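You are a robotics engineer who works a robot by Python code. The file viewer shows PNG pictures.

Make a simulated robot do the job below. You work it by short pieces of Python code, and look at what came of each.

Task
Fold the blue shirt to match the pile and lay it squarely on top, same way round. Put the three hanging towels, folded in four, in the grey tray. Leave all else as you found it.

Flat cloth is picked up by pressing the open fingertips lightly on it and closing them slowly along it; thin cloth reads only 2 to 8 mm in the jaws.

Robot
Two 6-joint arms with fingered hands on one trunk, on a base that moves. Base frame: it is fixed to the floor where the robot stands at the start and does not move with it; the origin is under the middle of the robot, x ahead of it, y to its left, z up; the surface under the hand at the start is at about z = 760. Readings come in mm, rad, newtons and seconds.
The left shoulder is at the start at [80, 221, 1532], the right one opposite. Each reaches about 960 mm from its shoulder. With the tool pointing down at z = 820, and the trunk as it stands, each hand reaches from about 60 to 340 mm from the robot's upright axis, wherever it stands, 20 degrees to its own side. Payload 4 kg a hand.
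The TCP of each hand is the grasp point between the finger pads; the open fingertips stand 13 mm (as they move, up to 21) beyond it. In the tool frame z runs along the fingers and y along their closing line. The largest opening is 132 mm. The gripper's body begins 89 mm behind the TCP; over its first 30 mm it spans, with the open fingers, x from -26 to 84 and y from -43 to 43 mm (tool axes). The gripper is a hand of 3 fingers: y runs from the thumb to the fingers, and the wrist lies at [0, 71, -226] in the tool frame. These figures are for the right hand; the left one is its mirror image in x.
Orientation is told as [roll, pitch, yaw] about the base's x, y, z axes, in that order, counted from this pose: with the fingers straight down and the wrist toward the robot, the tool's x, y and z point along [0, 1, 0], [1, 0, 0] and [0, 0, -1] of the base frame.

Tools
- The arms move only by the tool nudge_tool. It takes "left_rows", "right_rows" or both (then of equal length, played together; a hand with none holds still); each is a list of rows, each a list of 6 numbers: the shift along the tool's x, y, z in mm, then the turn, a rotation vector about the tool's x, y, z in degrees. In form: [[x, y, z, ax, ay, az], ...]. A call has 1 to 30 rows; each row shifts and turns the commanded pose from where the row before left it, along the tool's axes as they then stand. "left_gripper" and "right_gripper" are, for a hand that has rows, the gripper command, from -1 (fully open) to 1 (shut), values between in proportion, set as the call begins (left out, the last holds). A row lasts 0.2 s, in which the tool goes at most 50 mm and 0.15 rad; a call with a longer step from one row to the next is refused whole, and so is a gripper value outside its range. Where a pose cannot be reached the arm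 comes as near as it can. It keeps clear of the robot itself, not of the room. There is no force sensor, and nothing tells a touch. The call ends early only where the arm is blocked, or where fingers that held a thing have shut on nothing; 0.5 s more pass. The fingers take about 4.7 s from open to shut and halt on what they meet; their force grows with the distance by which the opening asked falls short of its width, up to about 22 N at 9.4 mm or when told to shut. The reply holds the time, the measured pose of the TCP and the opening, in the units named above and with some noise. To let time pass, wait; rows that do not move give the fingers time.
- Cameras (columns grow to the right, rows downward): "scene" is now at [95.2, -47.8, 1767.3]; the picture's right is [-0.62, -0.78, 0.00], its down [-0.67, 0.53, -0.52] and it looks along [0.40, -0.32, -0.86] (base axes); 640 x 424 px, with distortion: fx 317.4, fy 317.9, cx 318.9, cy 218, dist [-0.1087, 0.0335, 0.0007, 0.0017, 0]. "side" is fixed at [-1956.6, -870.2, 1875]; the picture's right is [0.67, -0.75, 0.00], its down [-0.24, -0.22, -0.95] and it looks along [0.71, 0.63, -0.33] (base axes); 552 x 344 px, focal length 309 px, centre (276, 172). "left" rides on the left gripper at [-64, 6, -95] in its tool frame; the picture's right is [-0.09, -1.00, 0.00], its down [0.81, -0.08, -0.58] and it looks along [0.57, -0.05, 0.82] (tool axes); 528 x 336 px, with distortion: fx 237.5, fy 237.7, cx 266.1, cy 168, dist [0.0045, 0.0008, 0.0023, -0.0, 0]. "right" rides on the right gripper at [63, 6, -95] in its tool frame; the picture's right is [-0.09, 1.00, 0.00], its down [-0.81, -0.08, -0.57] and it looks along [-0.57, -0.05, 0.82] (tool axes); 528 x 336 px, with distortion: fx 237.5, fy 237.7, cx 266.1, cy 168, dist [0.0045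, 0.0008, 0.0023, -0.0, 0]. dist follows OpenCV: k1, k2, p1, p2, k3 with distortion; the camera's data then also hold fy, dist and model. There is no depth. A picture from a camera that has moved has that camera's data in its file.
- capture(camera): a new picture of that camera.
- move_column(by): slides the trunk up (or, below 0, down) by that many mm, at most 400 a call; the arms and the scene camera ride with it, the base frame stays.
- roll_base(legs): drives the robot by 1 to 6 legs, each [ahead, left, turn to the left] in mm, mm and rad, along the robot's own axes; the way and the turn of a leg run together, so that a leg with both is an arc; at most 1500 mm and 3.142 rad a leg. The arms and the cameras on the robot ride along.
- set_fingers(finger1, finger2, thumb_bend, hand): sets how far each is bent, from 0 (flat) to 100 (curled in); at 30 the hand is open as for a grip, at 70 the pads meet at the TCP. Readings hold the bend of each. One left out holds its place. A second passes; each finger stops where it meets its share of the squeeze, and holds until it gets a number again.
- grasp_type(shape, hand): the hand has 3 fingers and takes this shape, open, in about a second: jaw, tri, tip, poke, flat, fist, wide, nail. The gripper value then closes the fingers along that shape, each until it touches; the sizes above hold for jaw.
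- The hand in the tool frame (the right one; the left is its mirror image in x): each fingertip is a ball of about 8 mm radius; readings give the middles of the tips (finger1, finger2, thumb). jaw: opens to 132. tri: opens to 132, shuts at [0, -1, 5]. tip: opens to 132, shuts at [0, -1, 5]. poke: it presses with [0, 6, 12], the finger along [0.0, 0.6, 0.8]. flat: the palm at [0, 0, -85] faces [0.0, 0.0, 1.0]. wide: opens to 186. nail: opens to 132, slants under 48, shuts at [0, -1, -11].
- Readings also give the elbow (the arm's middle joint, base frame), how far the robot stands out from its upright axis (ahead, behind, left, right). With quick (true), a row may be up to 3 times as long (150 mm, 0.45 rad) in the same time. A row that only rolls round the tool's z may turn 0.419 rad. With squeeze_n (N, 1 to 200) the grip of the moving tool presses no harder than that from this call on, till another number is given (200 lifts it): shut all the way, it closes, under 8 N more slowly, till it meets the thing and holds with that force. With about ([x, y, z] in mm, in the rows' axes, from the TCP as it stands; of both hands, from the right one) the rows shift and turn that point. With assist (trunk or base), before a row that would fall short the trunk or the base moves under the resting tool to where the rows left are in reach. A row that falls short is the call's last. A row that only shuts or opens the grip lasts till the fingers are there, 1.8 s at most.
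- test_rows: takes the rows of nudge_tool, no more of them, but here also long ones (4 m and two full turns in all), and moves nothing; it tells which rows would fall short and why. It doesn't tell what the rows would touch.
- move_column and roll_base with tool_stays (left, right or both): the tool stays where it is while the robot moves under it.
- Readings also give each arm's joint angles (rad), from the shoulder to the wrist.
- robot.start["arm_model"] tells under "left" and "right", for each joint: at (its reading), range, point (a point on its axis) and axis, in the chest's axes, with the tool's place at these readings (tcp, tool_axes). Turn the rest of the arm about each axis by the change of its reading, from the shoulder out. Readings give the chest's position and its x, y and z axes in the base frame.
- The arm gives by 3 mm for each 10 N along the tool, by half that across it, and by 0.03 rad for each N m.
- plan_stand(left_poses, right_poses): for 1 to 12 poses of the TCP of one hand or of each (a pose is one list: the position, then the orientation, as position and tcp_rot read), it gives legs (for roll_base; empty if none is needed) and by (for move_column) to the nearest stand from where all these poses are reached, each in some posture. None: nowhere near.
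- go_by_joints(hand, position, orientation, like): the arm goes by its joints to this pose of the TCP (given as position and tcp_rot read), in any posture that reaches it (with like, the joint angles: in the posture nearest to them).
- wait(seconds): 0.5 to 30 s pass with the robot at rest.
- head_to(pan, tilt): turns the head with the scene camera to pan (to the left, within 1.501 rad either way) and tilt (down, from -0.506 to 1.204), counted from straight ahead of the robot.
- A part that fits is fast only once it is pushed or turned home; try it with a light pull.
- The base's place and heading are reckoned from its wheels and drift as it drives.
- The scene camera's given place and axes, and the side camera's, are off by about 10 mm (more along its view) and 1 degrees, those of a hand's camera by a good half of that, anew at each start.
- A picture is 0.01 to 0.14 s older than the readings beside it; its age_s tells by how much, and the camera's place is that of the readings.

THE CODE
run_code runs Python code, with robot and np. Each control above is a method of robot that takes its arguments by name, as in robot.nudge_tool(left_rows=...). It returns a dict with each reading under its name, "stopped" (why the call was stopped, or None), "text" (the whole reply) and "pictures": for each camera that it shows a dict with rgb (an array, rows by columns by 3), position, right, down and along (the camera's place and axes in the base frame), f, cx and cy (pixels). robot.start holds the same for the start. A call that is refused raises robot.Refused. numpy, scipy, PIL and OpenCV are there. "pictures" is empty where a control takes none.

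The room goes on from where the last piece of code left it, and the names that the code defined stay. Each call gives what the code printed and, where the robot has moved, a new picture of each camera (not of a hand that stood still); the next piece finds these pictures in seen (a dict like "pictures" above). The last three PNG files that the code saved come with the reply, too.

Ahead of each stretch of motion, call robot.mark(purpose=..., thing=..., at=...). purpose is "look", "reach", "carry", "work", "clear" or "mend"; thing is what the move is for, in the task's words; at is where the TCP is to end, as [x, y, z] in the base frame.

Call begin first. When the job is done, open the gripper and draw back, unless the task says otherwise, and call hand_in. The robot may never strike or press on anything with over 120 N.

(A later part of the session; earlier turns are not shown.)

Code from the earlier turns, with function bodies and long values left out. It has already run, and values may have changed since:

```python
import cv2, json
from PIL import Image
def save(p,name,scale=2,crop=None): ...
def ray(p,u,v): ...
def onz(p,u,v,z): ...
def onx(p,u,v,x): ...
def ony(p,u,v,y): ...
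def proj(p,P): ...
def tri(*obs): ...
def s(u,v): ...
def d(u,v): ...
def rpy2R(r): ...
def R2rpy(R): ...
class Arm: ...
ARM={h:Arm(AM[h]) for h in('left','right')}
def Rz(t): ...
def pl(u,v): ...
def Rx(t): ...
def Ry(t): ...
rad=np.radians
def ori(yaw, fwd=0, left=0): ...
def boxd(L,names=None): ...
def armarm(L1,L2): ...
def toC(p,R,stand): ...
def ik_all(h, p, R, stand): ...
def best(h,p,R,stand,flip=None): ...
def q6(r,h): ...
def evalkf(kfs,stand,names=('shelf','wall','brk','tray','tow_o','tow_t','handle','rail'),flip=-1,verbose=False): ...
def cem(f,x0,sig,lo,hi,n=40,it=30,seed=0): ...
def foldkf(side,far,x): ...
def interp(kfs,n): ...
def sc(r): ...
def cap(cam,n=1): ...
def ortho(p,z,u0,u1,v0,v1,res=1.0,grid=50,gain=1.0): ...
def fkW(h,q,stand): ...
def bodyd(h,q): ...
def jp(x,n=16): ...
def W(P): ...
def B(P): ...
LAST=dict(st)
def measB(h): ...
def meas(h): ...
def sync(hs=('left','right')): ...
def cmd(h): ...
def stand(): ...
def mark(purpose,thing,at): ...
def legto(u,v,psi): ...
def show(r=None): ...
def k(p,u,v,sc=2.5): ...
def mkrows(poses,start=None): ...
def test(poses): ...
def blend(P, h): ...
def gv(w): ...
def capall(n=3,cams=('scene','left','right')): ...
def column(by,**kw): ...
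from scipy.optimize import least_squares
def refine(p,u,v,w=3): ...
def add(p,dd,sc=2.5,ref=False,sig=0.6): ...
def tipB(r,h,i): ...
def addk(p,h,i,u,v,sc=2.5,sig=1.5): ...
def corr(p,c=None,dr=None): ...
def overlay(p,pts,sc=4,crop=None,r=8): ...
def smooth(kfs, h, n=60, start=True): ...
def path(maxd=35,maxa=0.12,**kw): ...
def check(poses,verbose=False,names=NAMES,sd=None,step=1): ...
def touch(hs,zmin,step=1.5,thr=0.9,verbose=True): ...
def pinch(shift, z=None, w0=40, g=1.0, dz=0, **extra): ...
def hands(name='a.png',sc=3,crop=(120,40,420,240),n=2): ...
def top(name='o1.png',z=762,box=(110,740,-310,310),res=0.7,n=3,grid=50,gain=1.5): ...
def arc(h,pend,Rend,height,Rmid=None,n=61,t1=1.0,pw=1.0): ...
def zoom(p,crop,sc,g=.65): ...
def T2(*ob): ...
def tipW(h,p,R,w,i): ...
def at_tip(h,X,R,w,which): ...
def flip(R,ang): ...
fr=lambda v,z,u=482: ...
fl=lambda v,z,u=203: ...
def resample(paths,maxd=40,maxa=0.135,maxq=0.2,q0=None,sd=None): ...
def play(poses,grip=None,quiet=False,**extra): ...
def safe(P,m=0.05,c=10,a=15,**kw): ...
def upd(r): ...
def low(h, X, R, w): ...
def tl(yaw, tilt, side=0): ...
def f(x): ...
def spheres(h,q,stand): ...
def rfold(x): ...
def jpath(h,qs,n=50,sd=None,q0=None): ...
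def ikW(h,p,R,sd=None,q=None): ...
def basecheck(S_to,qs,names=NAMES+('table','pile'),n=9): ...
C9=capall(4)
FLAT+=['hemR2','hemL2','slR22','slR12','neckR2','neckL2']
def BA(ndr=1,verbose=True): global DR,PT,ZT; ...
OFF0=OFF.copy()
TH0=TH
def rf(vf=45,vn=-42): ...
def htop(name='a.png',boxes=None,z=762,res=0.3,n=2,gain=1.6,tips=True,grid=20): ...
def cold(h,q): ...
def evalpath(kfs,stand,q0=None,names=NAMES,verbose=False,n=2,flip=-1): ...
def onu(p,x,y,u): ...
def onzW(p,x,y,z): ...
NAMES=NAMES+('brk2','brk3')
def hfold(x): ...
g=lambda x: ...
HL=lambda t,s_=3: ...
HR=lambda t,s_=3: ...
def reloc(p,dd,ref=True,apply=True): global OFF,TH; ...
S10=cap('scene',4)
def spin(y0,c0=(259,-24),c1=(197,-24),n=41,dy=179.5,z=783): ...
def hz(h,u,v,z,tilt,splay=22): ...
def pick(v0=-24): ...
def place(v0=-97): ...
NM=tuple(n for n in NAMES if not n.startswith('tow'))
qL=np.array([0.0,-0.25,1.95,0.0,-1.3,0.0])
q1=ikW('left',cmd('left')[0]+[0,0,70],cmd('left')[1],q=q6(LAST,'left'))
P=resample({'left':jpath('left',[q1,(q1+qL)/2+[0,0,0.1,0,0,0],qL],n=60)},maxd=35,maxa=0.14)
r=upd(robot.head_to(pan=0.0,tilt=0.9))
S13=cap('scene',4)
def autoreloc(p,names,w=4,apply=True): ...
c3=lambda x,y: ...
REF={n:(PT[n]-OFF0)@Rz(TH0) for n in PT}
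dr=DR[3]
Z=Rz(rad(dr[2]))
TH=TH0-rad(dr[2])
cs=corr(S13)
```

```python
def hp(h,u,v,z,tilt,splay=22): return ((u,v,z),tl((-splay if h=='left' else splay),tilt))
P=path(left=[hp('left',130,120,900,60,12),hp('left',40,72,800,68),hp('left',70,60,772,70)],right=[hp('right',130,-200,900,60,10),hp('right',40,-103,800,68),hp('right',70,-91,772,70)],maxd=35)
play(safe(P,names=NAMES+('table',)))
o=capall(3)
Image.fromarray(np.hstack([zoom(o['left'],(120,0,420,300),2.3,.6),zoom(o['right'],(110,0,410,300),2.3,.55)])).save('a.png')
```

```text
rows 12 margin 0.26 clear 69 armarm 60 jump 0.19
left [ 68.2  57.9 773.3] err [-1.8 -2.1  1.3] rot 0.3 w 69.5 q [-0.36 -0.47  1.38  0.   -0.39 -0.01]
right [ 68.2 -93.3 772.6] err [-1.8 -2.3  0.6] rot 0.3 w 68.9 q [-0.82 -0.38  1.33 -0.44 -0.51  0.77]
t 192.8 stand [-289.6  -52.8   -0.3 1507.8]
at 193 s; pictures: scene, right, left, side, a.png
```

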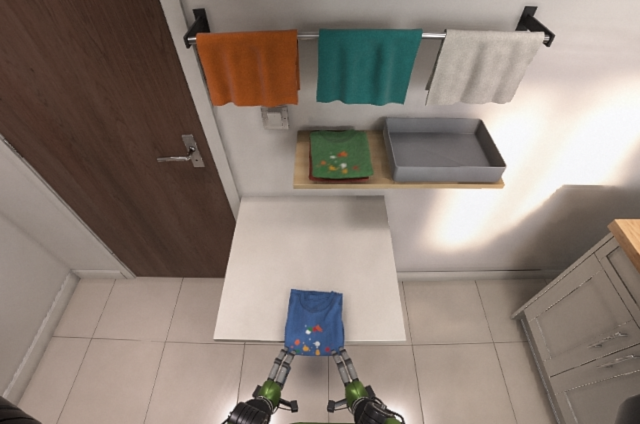

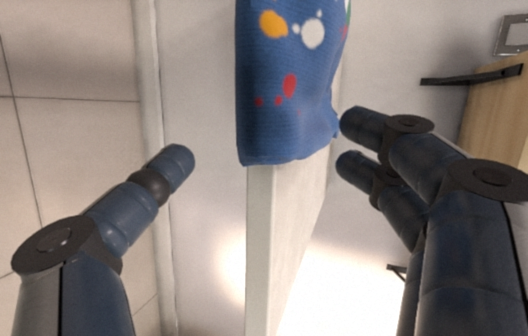

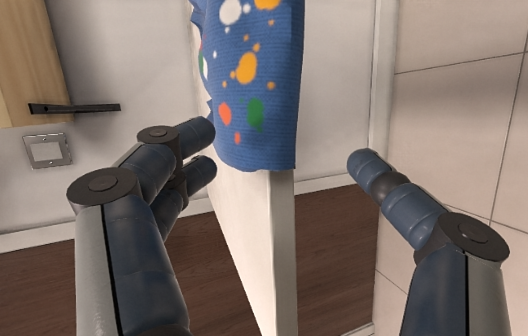

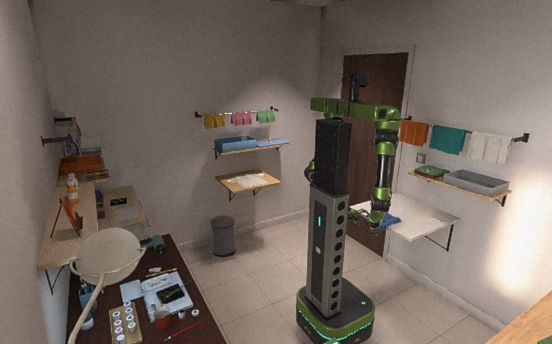

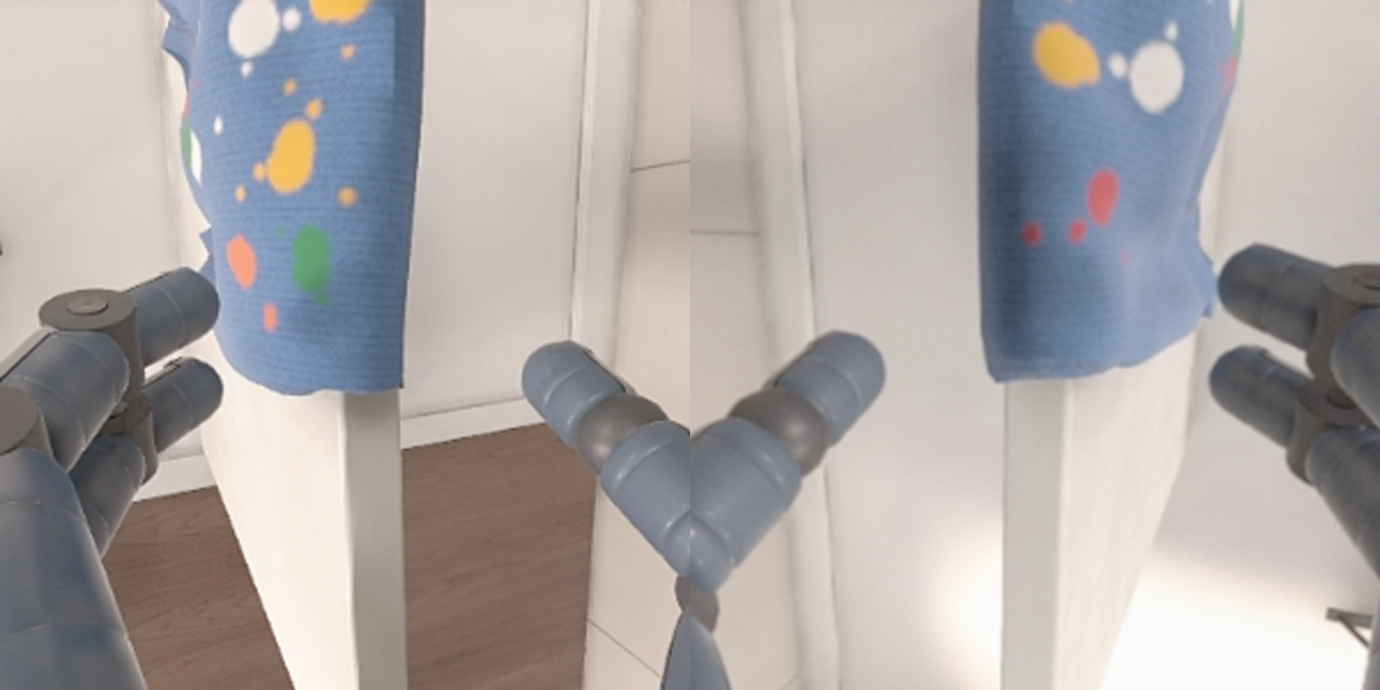

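```python
P=path(left=[hp('left',112,48,767,72)],right=[hp('right',112,-74,767,72)],maxd=10)
play(safe(P),quiet=True)
pinch({'left':0,'right':0},w0=70)
o=capall(2)
Image.fromarray(np.hstack([zoom(o['left'],(120,0,420,300),2.3,.6),zoom(o['right'],(110,0,410,300),2.3,.55)])).save('a.png')
```

```text
rows 5 margin 0.47 clear 444 armarm 32 jump 0.10
left [110.3  46.  768.7] err [-1.7 -2.   1.7] rot 0.4 w 1.8 q [-0.34 -0.37  1.28  0.05 -0.36 -0.08]
right [110.7 -75.5 768.1] err [-1.3 -1.5  1.1] rot 0.4 w 2.6 q [-0.73 -0.27  1.21 -0.42 -0.44  0.67]
t 200.5 stand [-289.8  -52.8   -0.3 1507.8]
left [[-12.1, 11.4, 5.6], [12.3, 11.7, 6.4], [0.4, -8.9, 4.0]] [67.0, 67.0, 70.0]
right [[11.8, 5.3, 5.8], [-11.8, 8.7, 6.2], [-0.1, -13.8, 4.7]] [70.0, 69.0, 67.0]
at 201 s; pictures: scene, right, left, side, a.png
```

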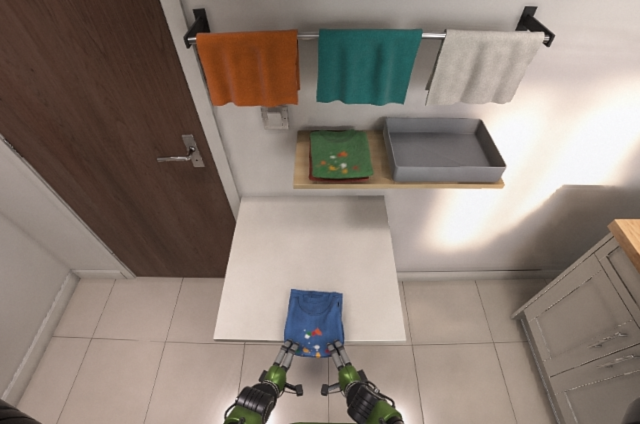

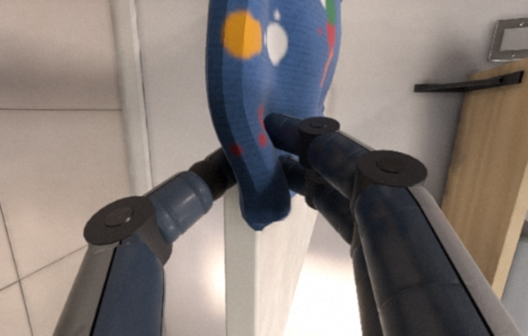

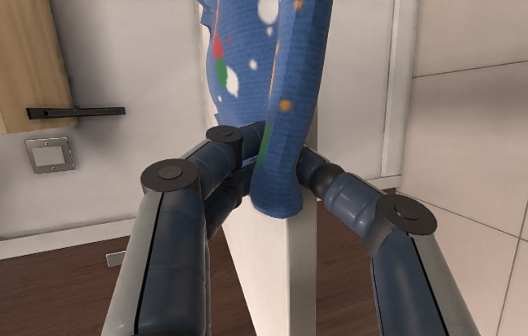

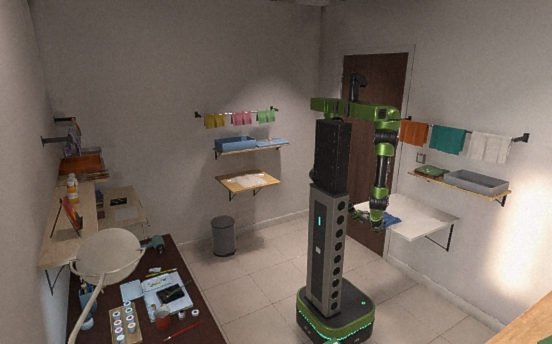

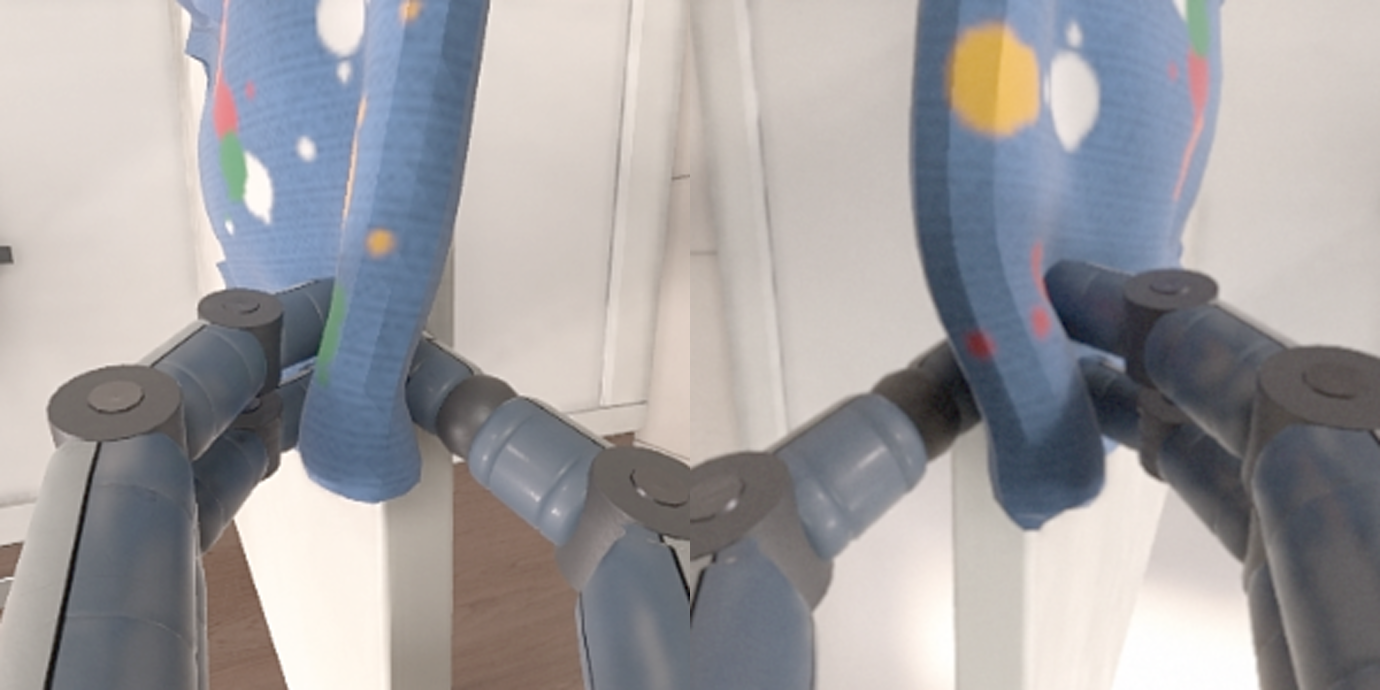

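```python
mark('carry','blue shirt, onto the pile',(500,-39,1150))
def both(*K,v0=None,half=61,splay=22):
    # K: (u,v centre,z,tilt[,yaw])
    out={}
    for h,sg in(('left',1),('right',-1)):
        L=[]
        for k_ in K:
            u,v,z,t=k_[:4];yw=k_[4] if len(k_)>4 else 0
            L.append((np.array([u,v,z])+Rz(rad(yw))@np.array([0,sg*half,0]),Rz(rad(yw))@tl(-sg*splay,t)))
        out[h]=L
    return out
P=path(**both((114,-13,820,80),(135,-16,900,90),(175,-35,1000,98),(230,-70,1120,100)),maxd=20,maxa=0.07)
play(safe(P,names=NAMES+('table',),c=-40))
o=capall(3);D1=cap('side',4)
Image.fromarray(np.hstack([zoom(o['scene'],(250,170,400,320),5,.7),zoom(D1,(370,130,470,230),7.5,.7)])).save('a.png')
```

```text
rows 20 margin 0.42 clear 37 armarm 34 jump 0.12
left [ 226.8  -12.5 1121.5] err [-3.2 -3.5  1.5] rot 0.3 w 1.5 q [-0.4  -0.39  2.09 -0.04 -0.65  0.04]
right [ 228.  -133.9 1120.2] err [-2.  -2.9  0.2] rot 0.1 w 3.1 q [-0.24 -0.41  2.1   0.22 -0.65 -0.25]
t 206.0 stand [-289.   -52.8   -0.3 1507.8]
at 207 s; pictures: scene, right, left, side, a.png
```

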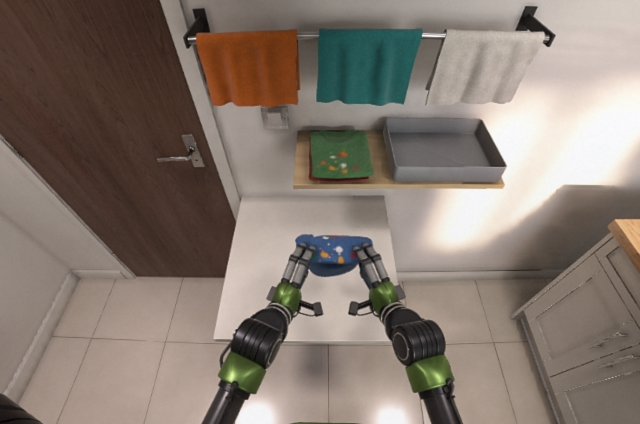

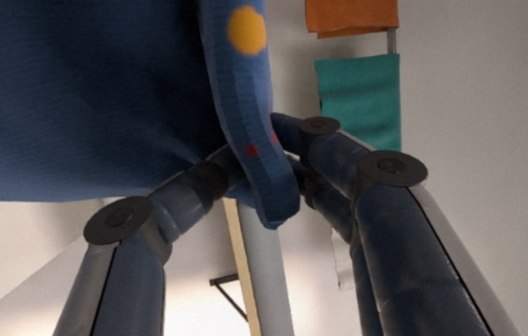

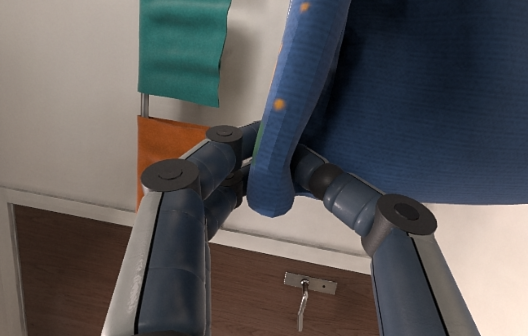

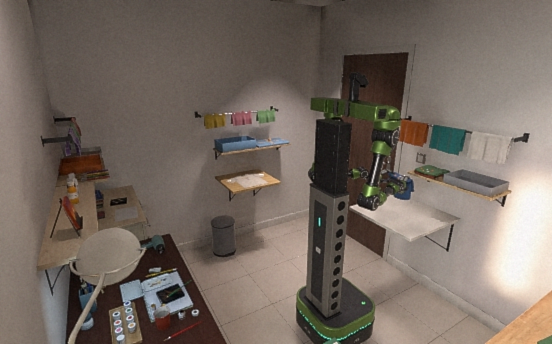

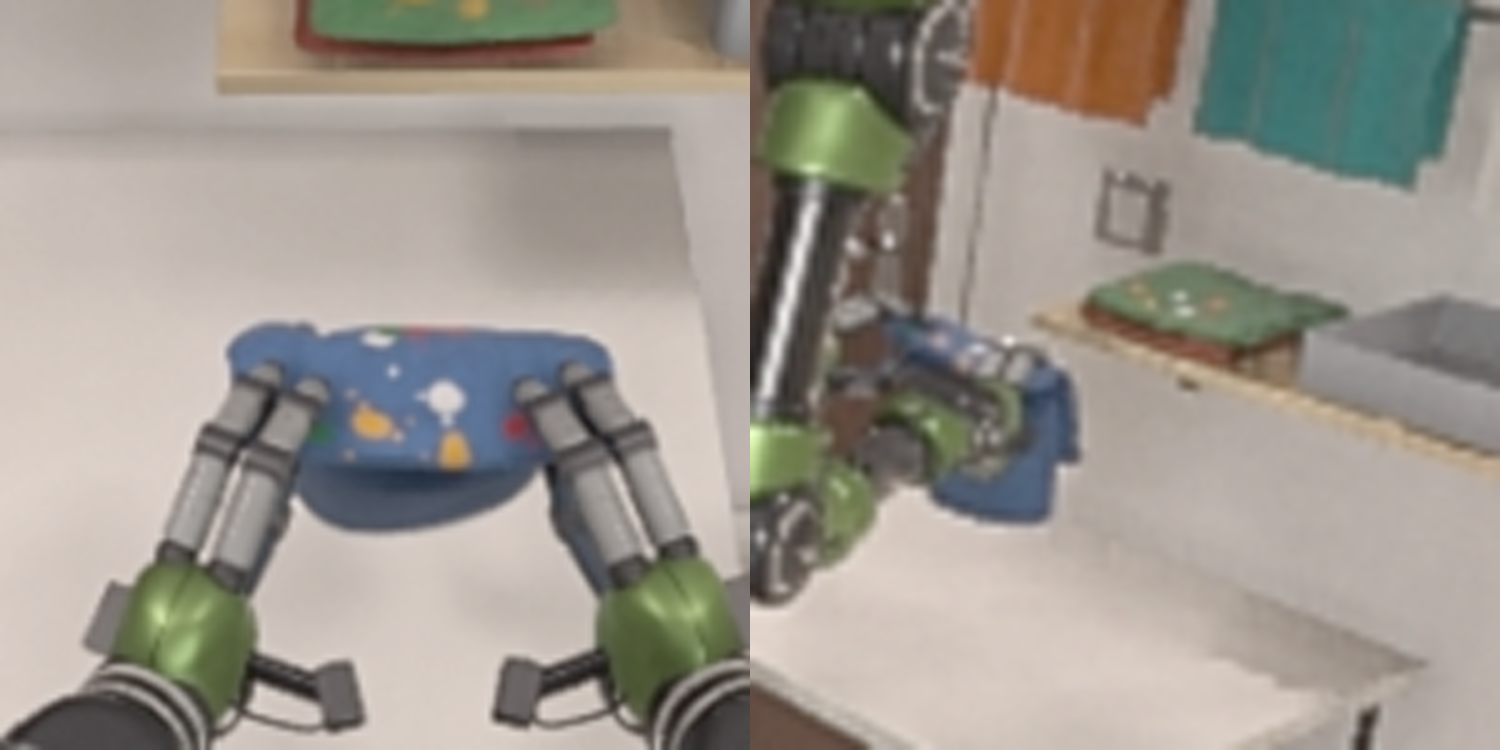

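```python
# register the side camera on known points
def sd5(u,v): return ((u+.5)/5-.5+300,(v+.5)/5-.5+40)
SOBS=dict(tabFR=sd5(553,993),tabBR=sd5(801,894),shFL=sd5(540,661),trayFL=sd5(720,672),trayBL=sd5(808,647),trayBR=sd5(1046,708),trayFR=sd5(962,741),tealTL=sd5(668,425),tealBL=sd5(646,538),orBL=sd5(497,503),tealBR=sd5(793,576))
def sidecam(p):
    p=dict(p);p['cam']='side'
    f=lambda x:np.r_[np.concatenate([proj(corr(p,x),B(REF[n]))[0]-SOBS[n] for n in SOBS]),x[:3]/15]
    x=least_squares(f,np.zeros(6));return corr(p,x.x),np.abs(x.fun).max()
cD,e=sidecam(D1);print('side fit',e,'hem',T2((corr(o['scene']),327,276),(cD,401,199)))
P=path(**both((290,-92,1230,112,1),(360,-98,1290,125,2)),maxd=20,maxa=0.06)
play(safe(P,c=20))
o=capall(3);D2=cap('side',5);cD,e=sidecam(D2)
Image.fromarray(np.hstack([zoom(o['scene'],(270,100,420,250),5,.7),zoom(D2,(380,110,460,190),9.375,.7)])).save('a.png')
```

```text
side fit 1.2134219602803 hem (array([275.4, -67.3, 930.2]), [14.7, 14.7])
rows 12 margin 0.38 clear 164 armarm 26 jump 0.07
left [ 354.5  -41.4 1291.2] err [-3.4 -4.4  1.2] rot 0.2 w 1.8 q [-0.35  0.01  1.93 -0.02 -0.45  0.02]
right [ 359.9 -162.5 1290.2] err [-2.3 -3.6  0.2] rot 0.3 w 3.3 q [-0.06 -0.02  1.96  0.71 -0.58 -0.65]
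t 210.6 stand [-287.3  -53.1   -0.3 1507.8]
at 211 s; pictures: scene, right, left, side, a.png
```

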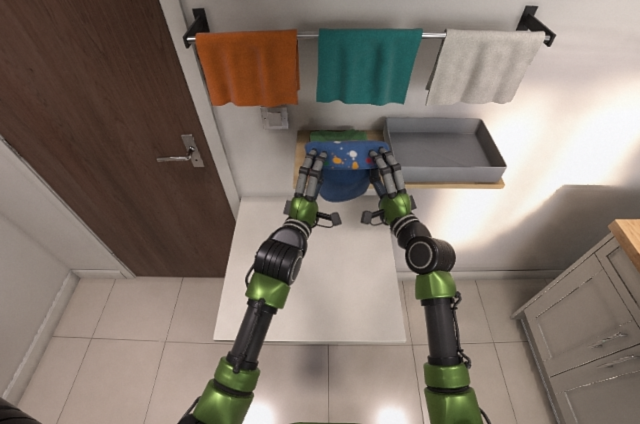

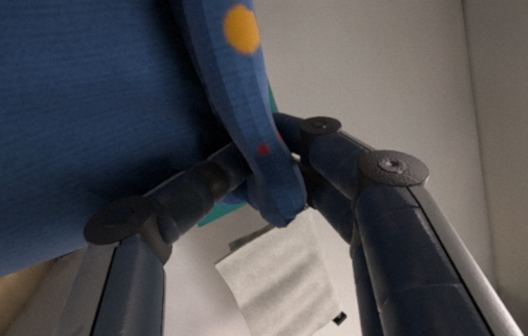

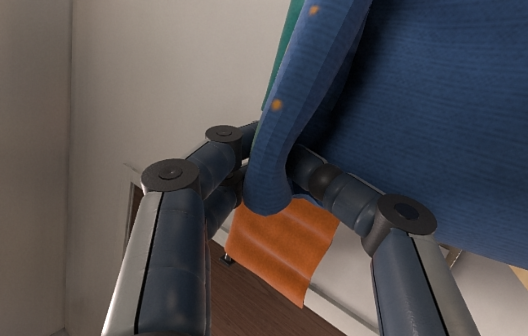

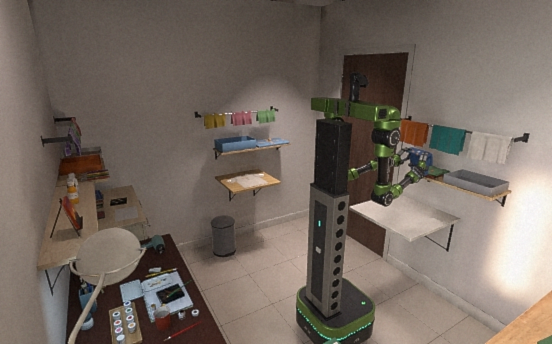

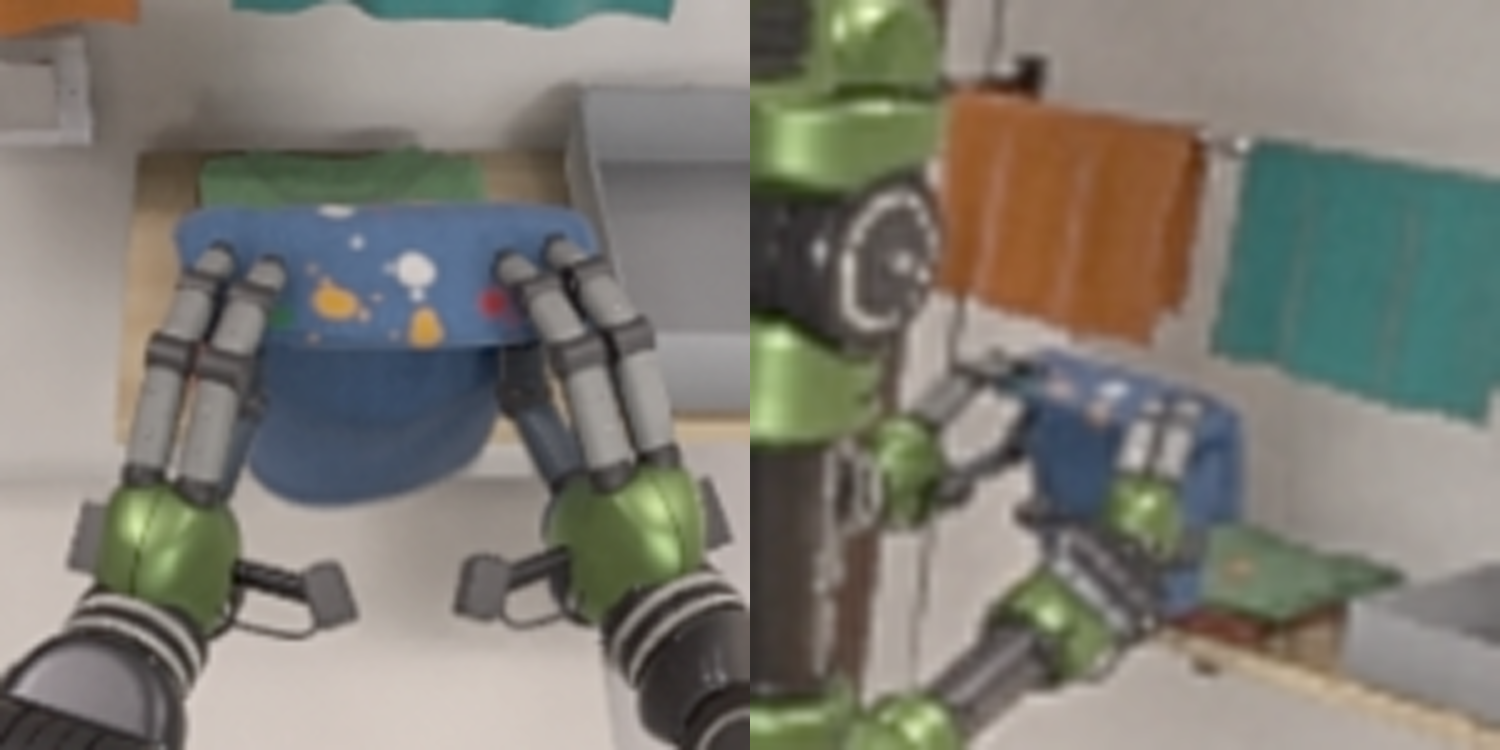

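```python
cs=corr(o['scene'])
for z in(1110,1120,1130): print(z,onzW(cs,337,201,z),onzW(cs,320,192,z),onzW(cs,363,191,z))
for v in(-170,-185): 
    oo,dd_=ray(cD,427,175);oo=W(oo);dd_=dd_@Rz(TH);print('hem R',oo+dd_*(v-oo[1])/dd_[1])
    oo,dd_=ray(cD,432,165);oo=W(oo);dd_=dd_@Rz(TH);print('collar R',oo+dd_*(v-oo[1])/dd_[1])
cD1,_=sidecam(D1)
for px in((409.3,199),(413.3,191.3)):
    oo,dd_=ray(cD1,*px);oo=W(oo);dd_=dd_@Rz(TH);print('before',oo+dd_*(-152-oo[1])/dd_[1])
print('before, middle',onzW(corr(S13),327,276,950),onzW(corr(S13),327,276,940))
```

```text
1110 [ 390.28  -85.17 1110.  ] [ 423.25  -39.95 1110.  ] [ 425.74 -157.06 1110.  ]
1120 [ 381.53  -84.64 1120.  ] [ 413.98  -40.13 1120.  ] [ 416.43 -155.4  1120.  ]
1130 [ 372.78  -84.12 1130.  ] [ 404.71  -40.32 1130.  ] [ 407.12 -153.75 1130.  ]
hem R [ 412.67 -170.   1130.63]
collar R [ 453.1  -170.   1199.87]
hem R [ 389.   -185.   1139.35]
collar R [ 428.95 -185.   1207.78]
before [ 275.38 -152.    965.85]
before [ 308.45 -152.   1019.02]
before, middle [252.72 -57.19 950.  ] [257.99 -57.26 940.  ]
at 211 s; pictures: none, as the robot has not moved
```

```python
sync()
P=path(**both((450,-99,1300,124,2.5),(560,-97,1298,124,3),(606,-96,1296,124,3)),maxd=16,maxa=0.06)
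play(safe(P,c=15,names=NM+('pile',)))
o=capall(3);D2=cap('side',5);cD,e=sidecam(D2)
Image.fromarray(np.hstack([zoom(o['scene'],(280,20,430,210),4,.7),zoom(D2,(390,110,480,190),9.5,.7)])).save('a.png')
```

```text
rows 16 margin 0.57 clear 33 armarm 26 jump 0.13
left [ 603.3  -34.8 1297.2] err [0.5 0.3 1.2] rot 0.3 w 1.8 q [-0.2   0.67  1.    0.57 -0.23 -0.57]
right [ 609.  -157.7 1297.6] err [-0.2 -0.8  1.6] rot 0.6 w 3.3 q [-0.04  0.69  0.96  1.16 -0.43 -1.17]
t 215.9 stand [-284.4  -53.3   -0.3 1507.8]
at 216 s; pictures: scene, right, left, side, a.png
```

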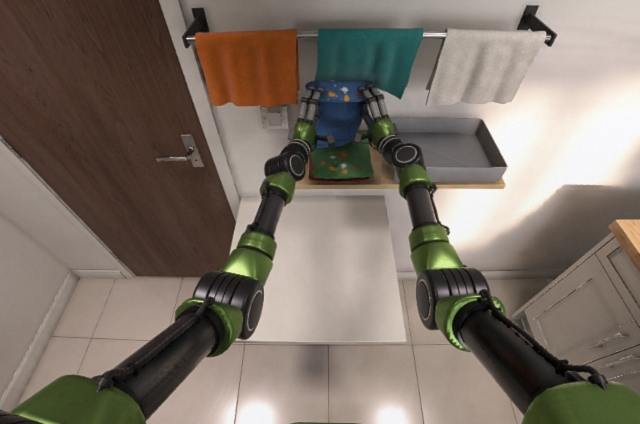

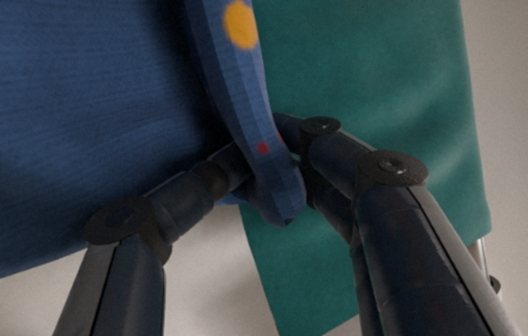

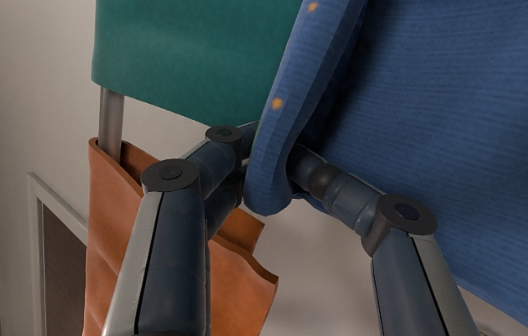

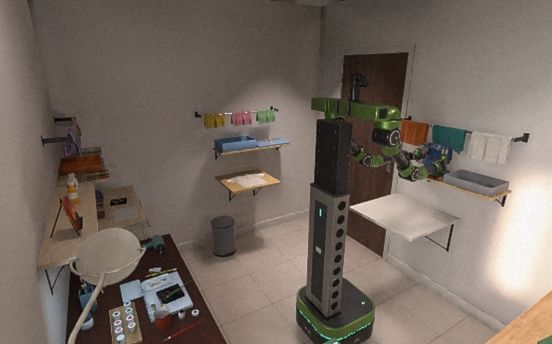

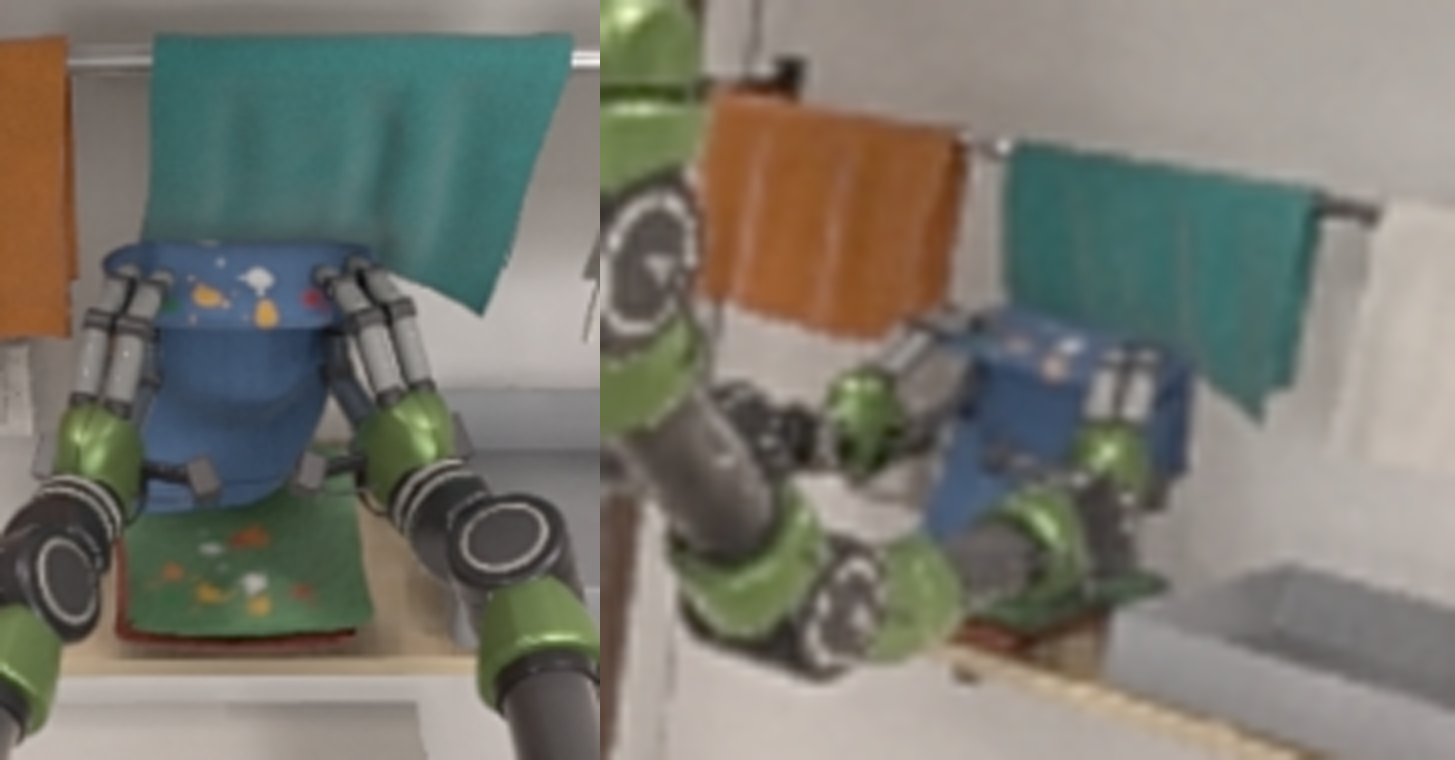

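```python
P=path(**both((604,-96,1315,124,3)),maxd=6,maxa=0.06)
play(safe(P,c=15,names=NM+('pile',)))
o=capall(3);D2=cap('side',5);cD,e=sidecam(D2)
Image.fromarray(np.hstack([zoom(o['scene'],(290,60,400,187),6,.7),zoom(D2,(400,120,470,190),10.88,.7)[:762]])).save('a.png')
```

```text
rows 4 margin 0.61 clear 37 armarm 27 jump 0.03
left [ 601.3  -35.1 1316.1] err [ 0.5 -0.   1.1] rot 0.3 w 1.8 q [-0.21  0.66  1.06  0.45 -0.28 -0.45]
right [ 606.3 -157.5 1317.2] err [-0.9 -0.5  2.2] rot 0.3 w 3.3 q [-0.04  0.68  1.04  1.03 -0.47 -1.02]
t 218.2 stand [-284.1  -53.2   -0.3 1507.8]
at 219 s; pictures: scene, right, left, side, a.png
```

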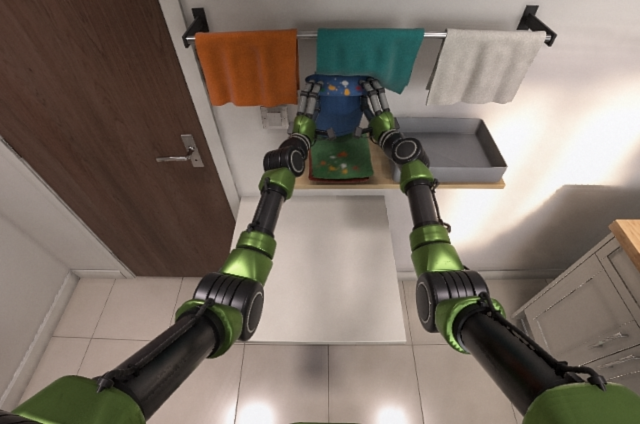

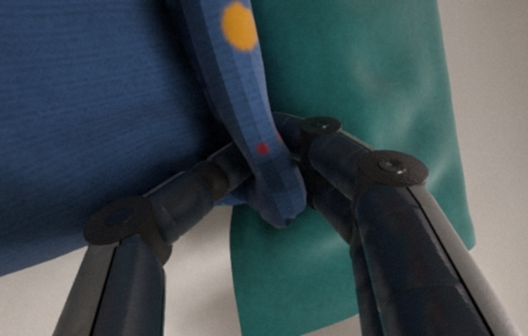

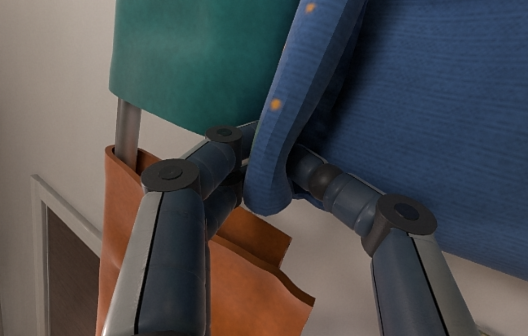

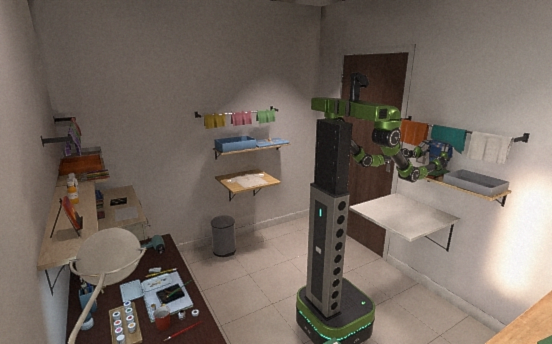

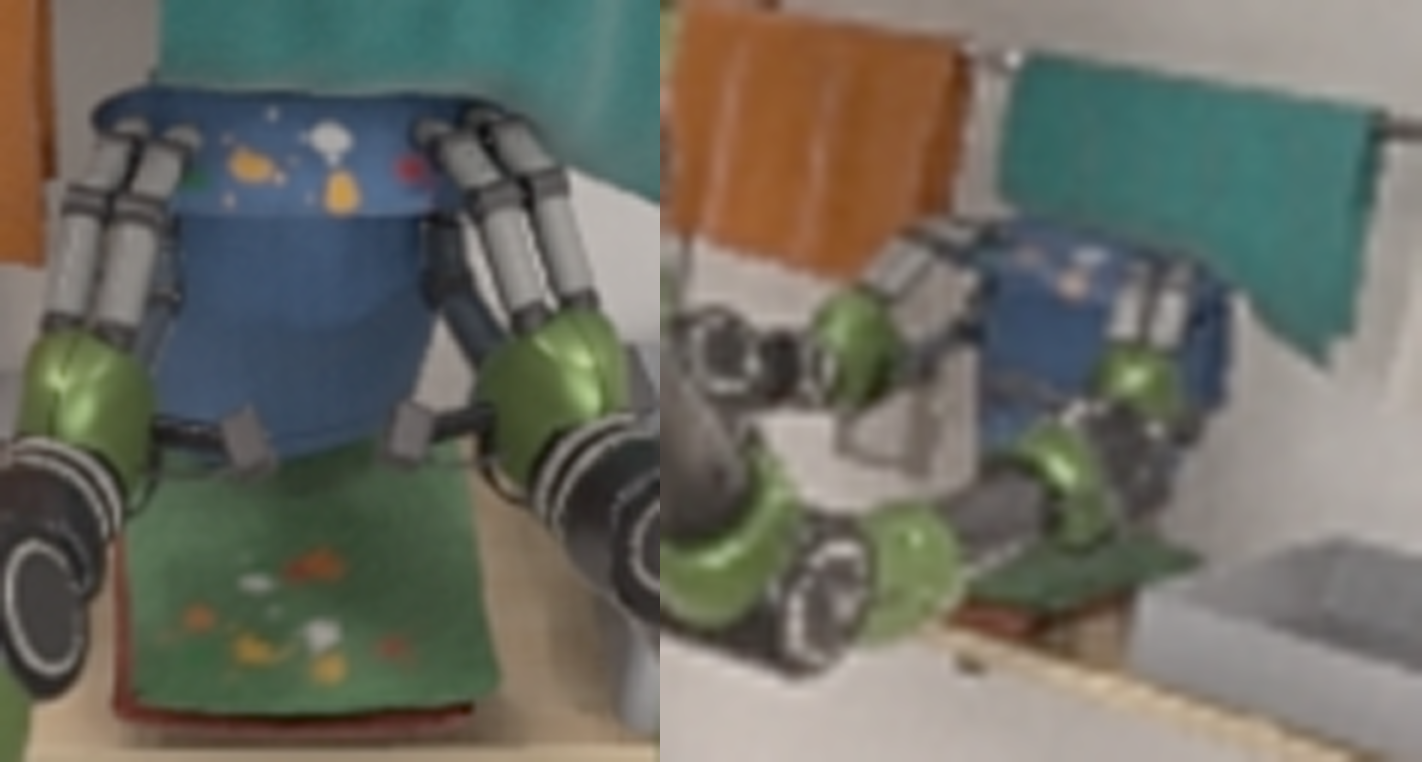

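```python
P=path(**both((586,-96,1302,120,3),(556,-97,1281,111,3),(518,-99,1245,95,3),(486,-100,1198,74,3),(474,-101,1160,57,3)),maxd=12,maxa=0.07)
play(safe(P,c=0,names=NM+('pile',)))
o=capall(3)
Image.fromarray(np.hstack([ortho(corr(o['scene']),1140,420,760,-250,50,0.5,50,1.5),np.vstack([zoom(o['left'],(130,0,400,170),2,.6),zoom(o['right'],(130,0,400,170),2,.6)])])).save('a.png')
```

```text
rows 19 margin 0.22 clear 29 armarm 23 jump 0.12
left [ 470.3  -40.2 1161.5] err [-0.5 -0.1  1.5] rot 0.2 w 1.5 q [-0.28  0.58  1.49  0.01 -1.77 -0.04]
right [ 477.6 -161.8 1161.2] err [0.4 0.1 1.2] rot 0.5 w 3.3 q [-0.1   0.56  1.52  0.1  -1.79 -0.3 ]
t 224.0 stand [-285.3  -53.3   -0.3 1507.8]
at 224 s; pictures: scene, right, left, side, a.png
```

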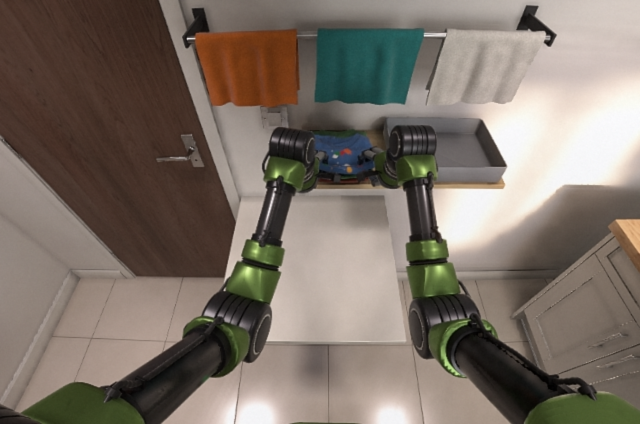

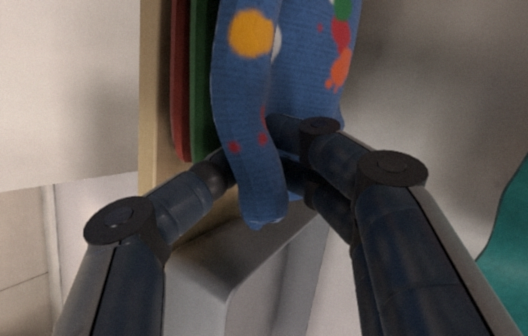

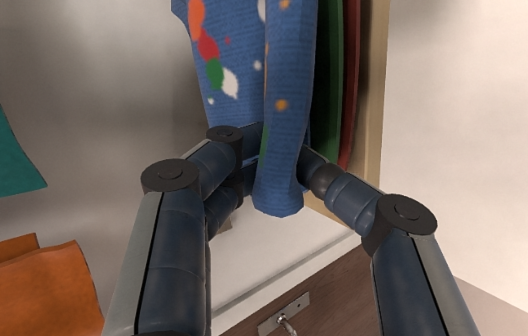

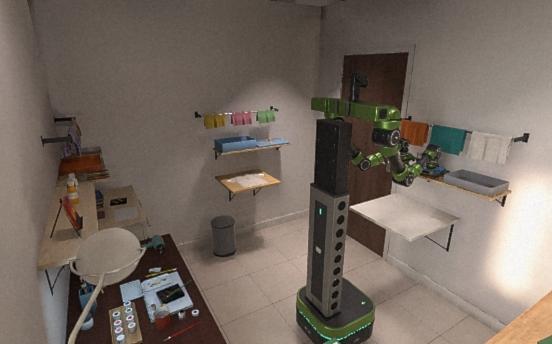

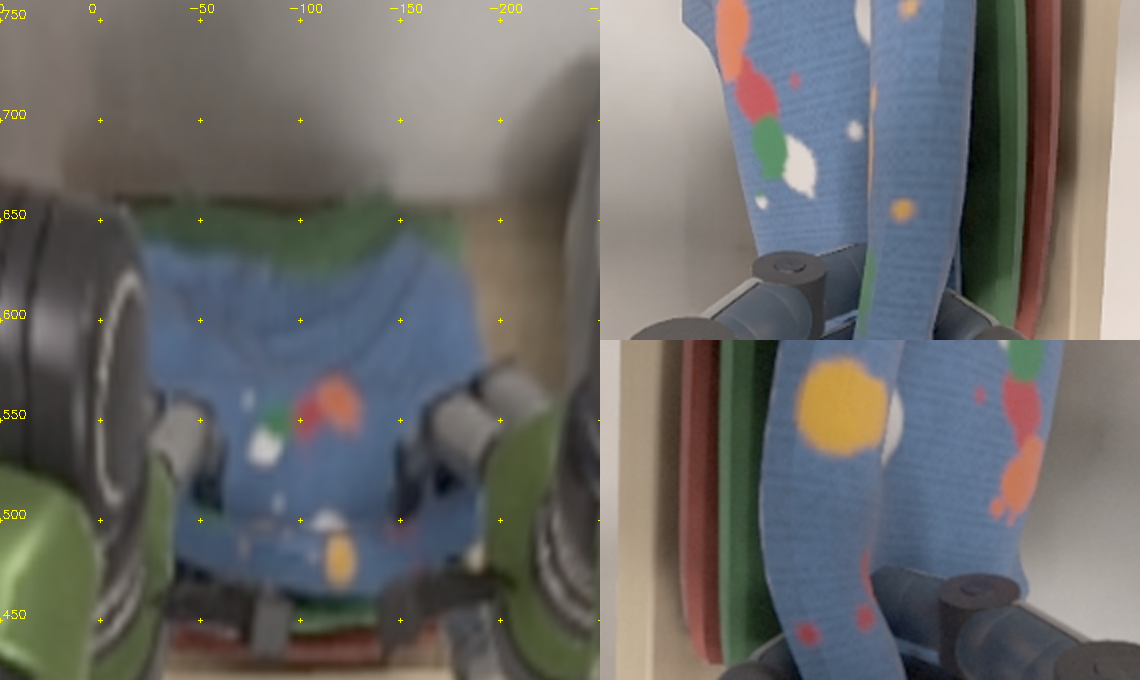

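```python
P=path(**both((488,-100,1157,60,3),(506,-99,1157,60,3)),maxd=4,maxa=0.07)
play(safe(P,c=0,names=NM+('pile',)))
o=capall(3)
Image.fromarray(np.hstack([ortho(corr(o['scene']),1140,420,760,-250,50,0.5,50,1.5),np.vstack([zoom(o['left'],(130,0,400,170),2,.6),zoom(o['right'],(130,0,400,170),2,.6)])])).save('a.png')
```

```text
rows 9 margin 0.25 clear 5 armarm 23 jump 0.04
left [ 502.4  -38.1 1159.3] err [-0.4 -0.   2.3] rot 0.4 w 1.5 q [-0.26  0.63  1.38  0.02 -1.66 -0.06]
right [ 509.2 -160.6 1158. ] err [-0.  -0.6  1. ] rot 0.3 w 3.3 q [-0.09  0.61  1.4   0.12 -1.67 -0.32]
t 226.3 stand [-285.2  -53.3   -0.3 1507.8]
at 227 s; pictures: scene, right, left, side, a.png
```

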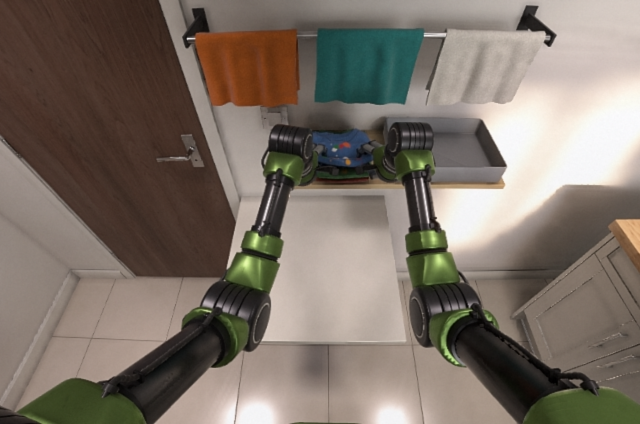

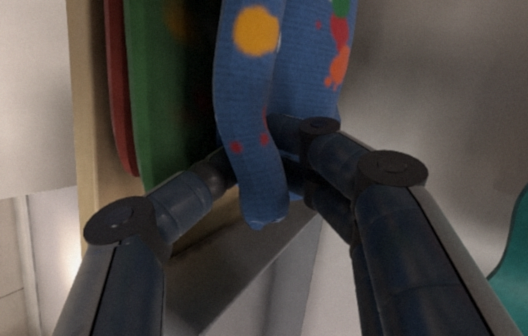

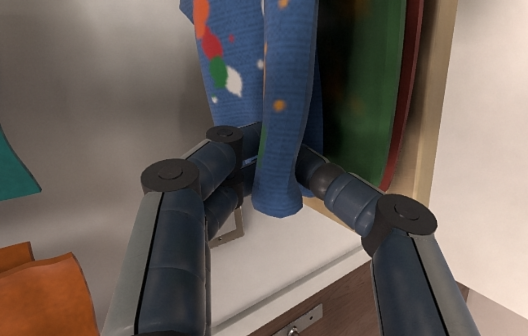

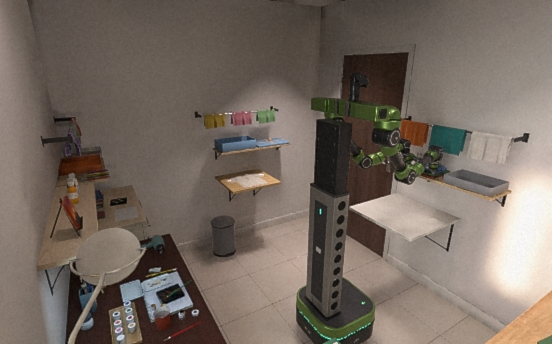

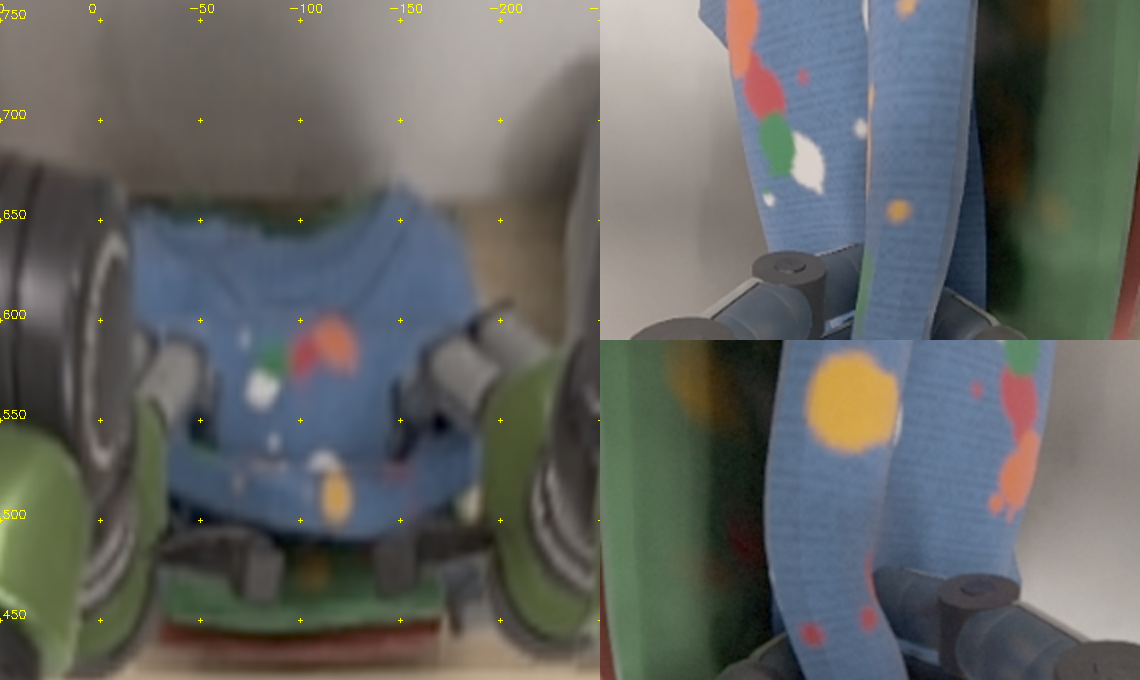

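```python
P=path(**both((515,-98,1155,58,3)),maxd=4,maxa=0.07)
play(safe(P,c=-3,names=NM+('pile',)),quiet=True)
mark('clear','blue shirt',(380,0,1200))
PP={}
for h,sg in(('left',1),('right',-1)):
    p,R=cmd(h);L=[(p+R[:,1]*14*(i+1)/5,R) for i in range(5)];a=L[-1][0]
    L+=[(a+np.array([-8*i,sg*3*i,0]),R) for i in range(1,8)];a=L[-1][0]
    L+=[(a+np.array([-20*i,sg*(10*i+2*i*i),2*i]),R) for i in range(1,6)];PP[h]=L
play(safe(PP,c=-3,names=NM+('pile',)),grip={'left':gv(32),'right':gv(32)})
o=capall(4);D2=cap('side',5)
Image.fromarray(np.hstack([ortho(corr(o['scene']),1140,420,760,-250,50,0.5,50,1.5),zoom(D2,(405,150,465,195),680/45,.7)[:680]])).save('a.png')
```

```text
rows 3 margin 0.34 clear 3 armarm 23 jump 0.05
rows 17 margin 0.01 clear 6 armarm 18 jump 0.10
l [ 513  -38 1157] [-0.3  0.7  1.3  0.  -1.6 -0.1] m0.36 pile 6 | r [ 520 -158 1157] [-0.1  0.7  1.3  0.1 -1.7 -0.3] m0.34 pile 6 | aa 22
l [ 517  -39 1164] [-0.3  0.7  1.3  0.  -1.7 -0.1] m0.35 pile 13 | r [ 524 -156 1164] [-0.1  0.7  1.3  0.1 -1.7 -0.3] m0.33 pile 13 | aa 19
l [ 503  -33 1167] [-0.3  0.7  1.3  0.  -1.7 -0.1] m0.31 pile 18 | r [ 509 -162 1167] [-0.1  0.6  1.4  0.1 -1.7 -0.3] m0.29 pile 16 | aa 30
l [ 479  -24 1167] [-0.3  0.6  1.5  0.  -1.7 -0.1] m0.26 pile 33 | r [ 485 -171 1167] [-0.1  0.6  1.5  0.1 -1.8 -0.3] m0.24 pile 27 | aa 48
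l [ 443   -6 1169] [-0.2  0.5  1.6  0.  -1.8 -0.1] m0.18 pile 65 | r [ 449 -189 1169] [-0.   0.5  1.6  0.1 -1.8 -0.3] m0.16 pile 58 | aa 84
l [ 383   54 1175] [-0.1  0.3  1.9  0.1 -1.9 -0.2] m0.06 pile 127 | r [ 389 -249 1175] [ 0.1  0.4  1.9  0.2 -2.  -0.4] m0.05 tray 100 | aa 204
l [ 363   82 1177] [-0.1  0.3  2.   0.1 -2.  -0.2] m0.03 shelf 153 | r [ 369 -277 1177] [ 0.1  0.3  1.9  0.2 -2.  -0.5] m0.01 tray 119 | aa 260
rows 17 margin 0.01 clear 6 armarm 19 jump 0.27
Traceback (most recent call last):
  File "code93", line 10, in <module>
    play(safe(PP,c=-3,names=NM+('pile',)),grip={'left':gv(32),'right':gv(32)})
         ~~~~^^^^^^^^^^^^^^^^^^^^^^^^^^^^
  File "code37", line 37, in safe
    if not(r[0]>m and r[1]>c and r[2]>a): check(P,**{**kw,'verbose':True,'step':3});raise RuntimeError('unsafe')
                                                                                    ^^^^^^^^^^^^^^^^^^^^^^^^^^^^
RuntimeError: unsafe
at 228 s; pictures: scene, right, left, side
```

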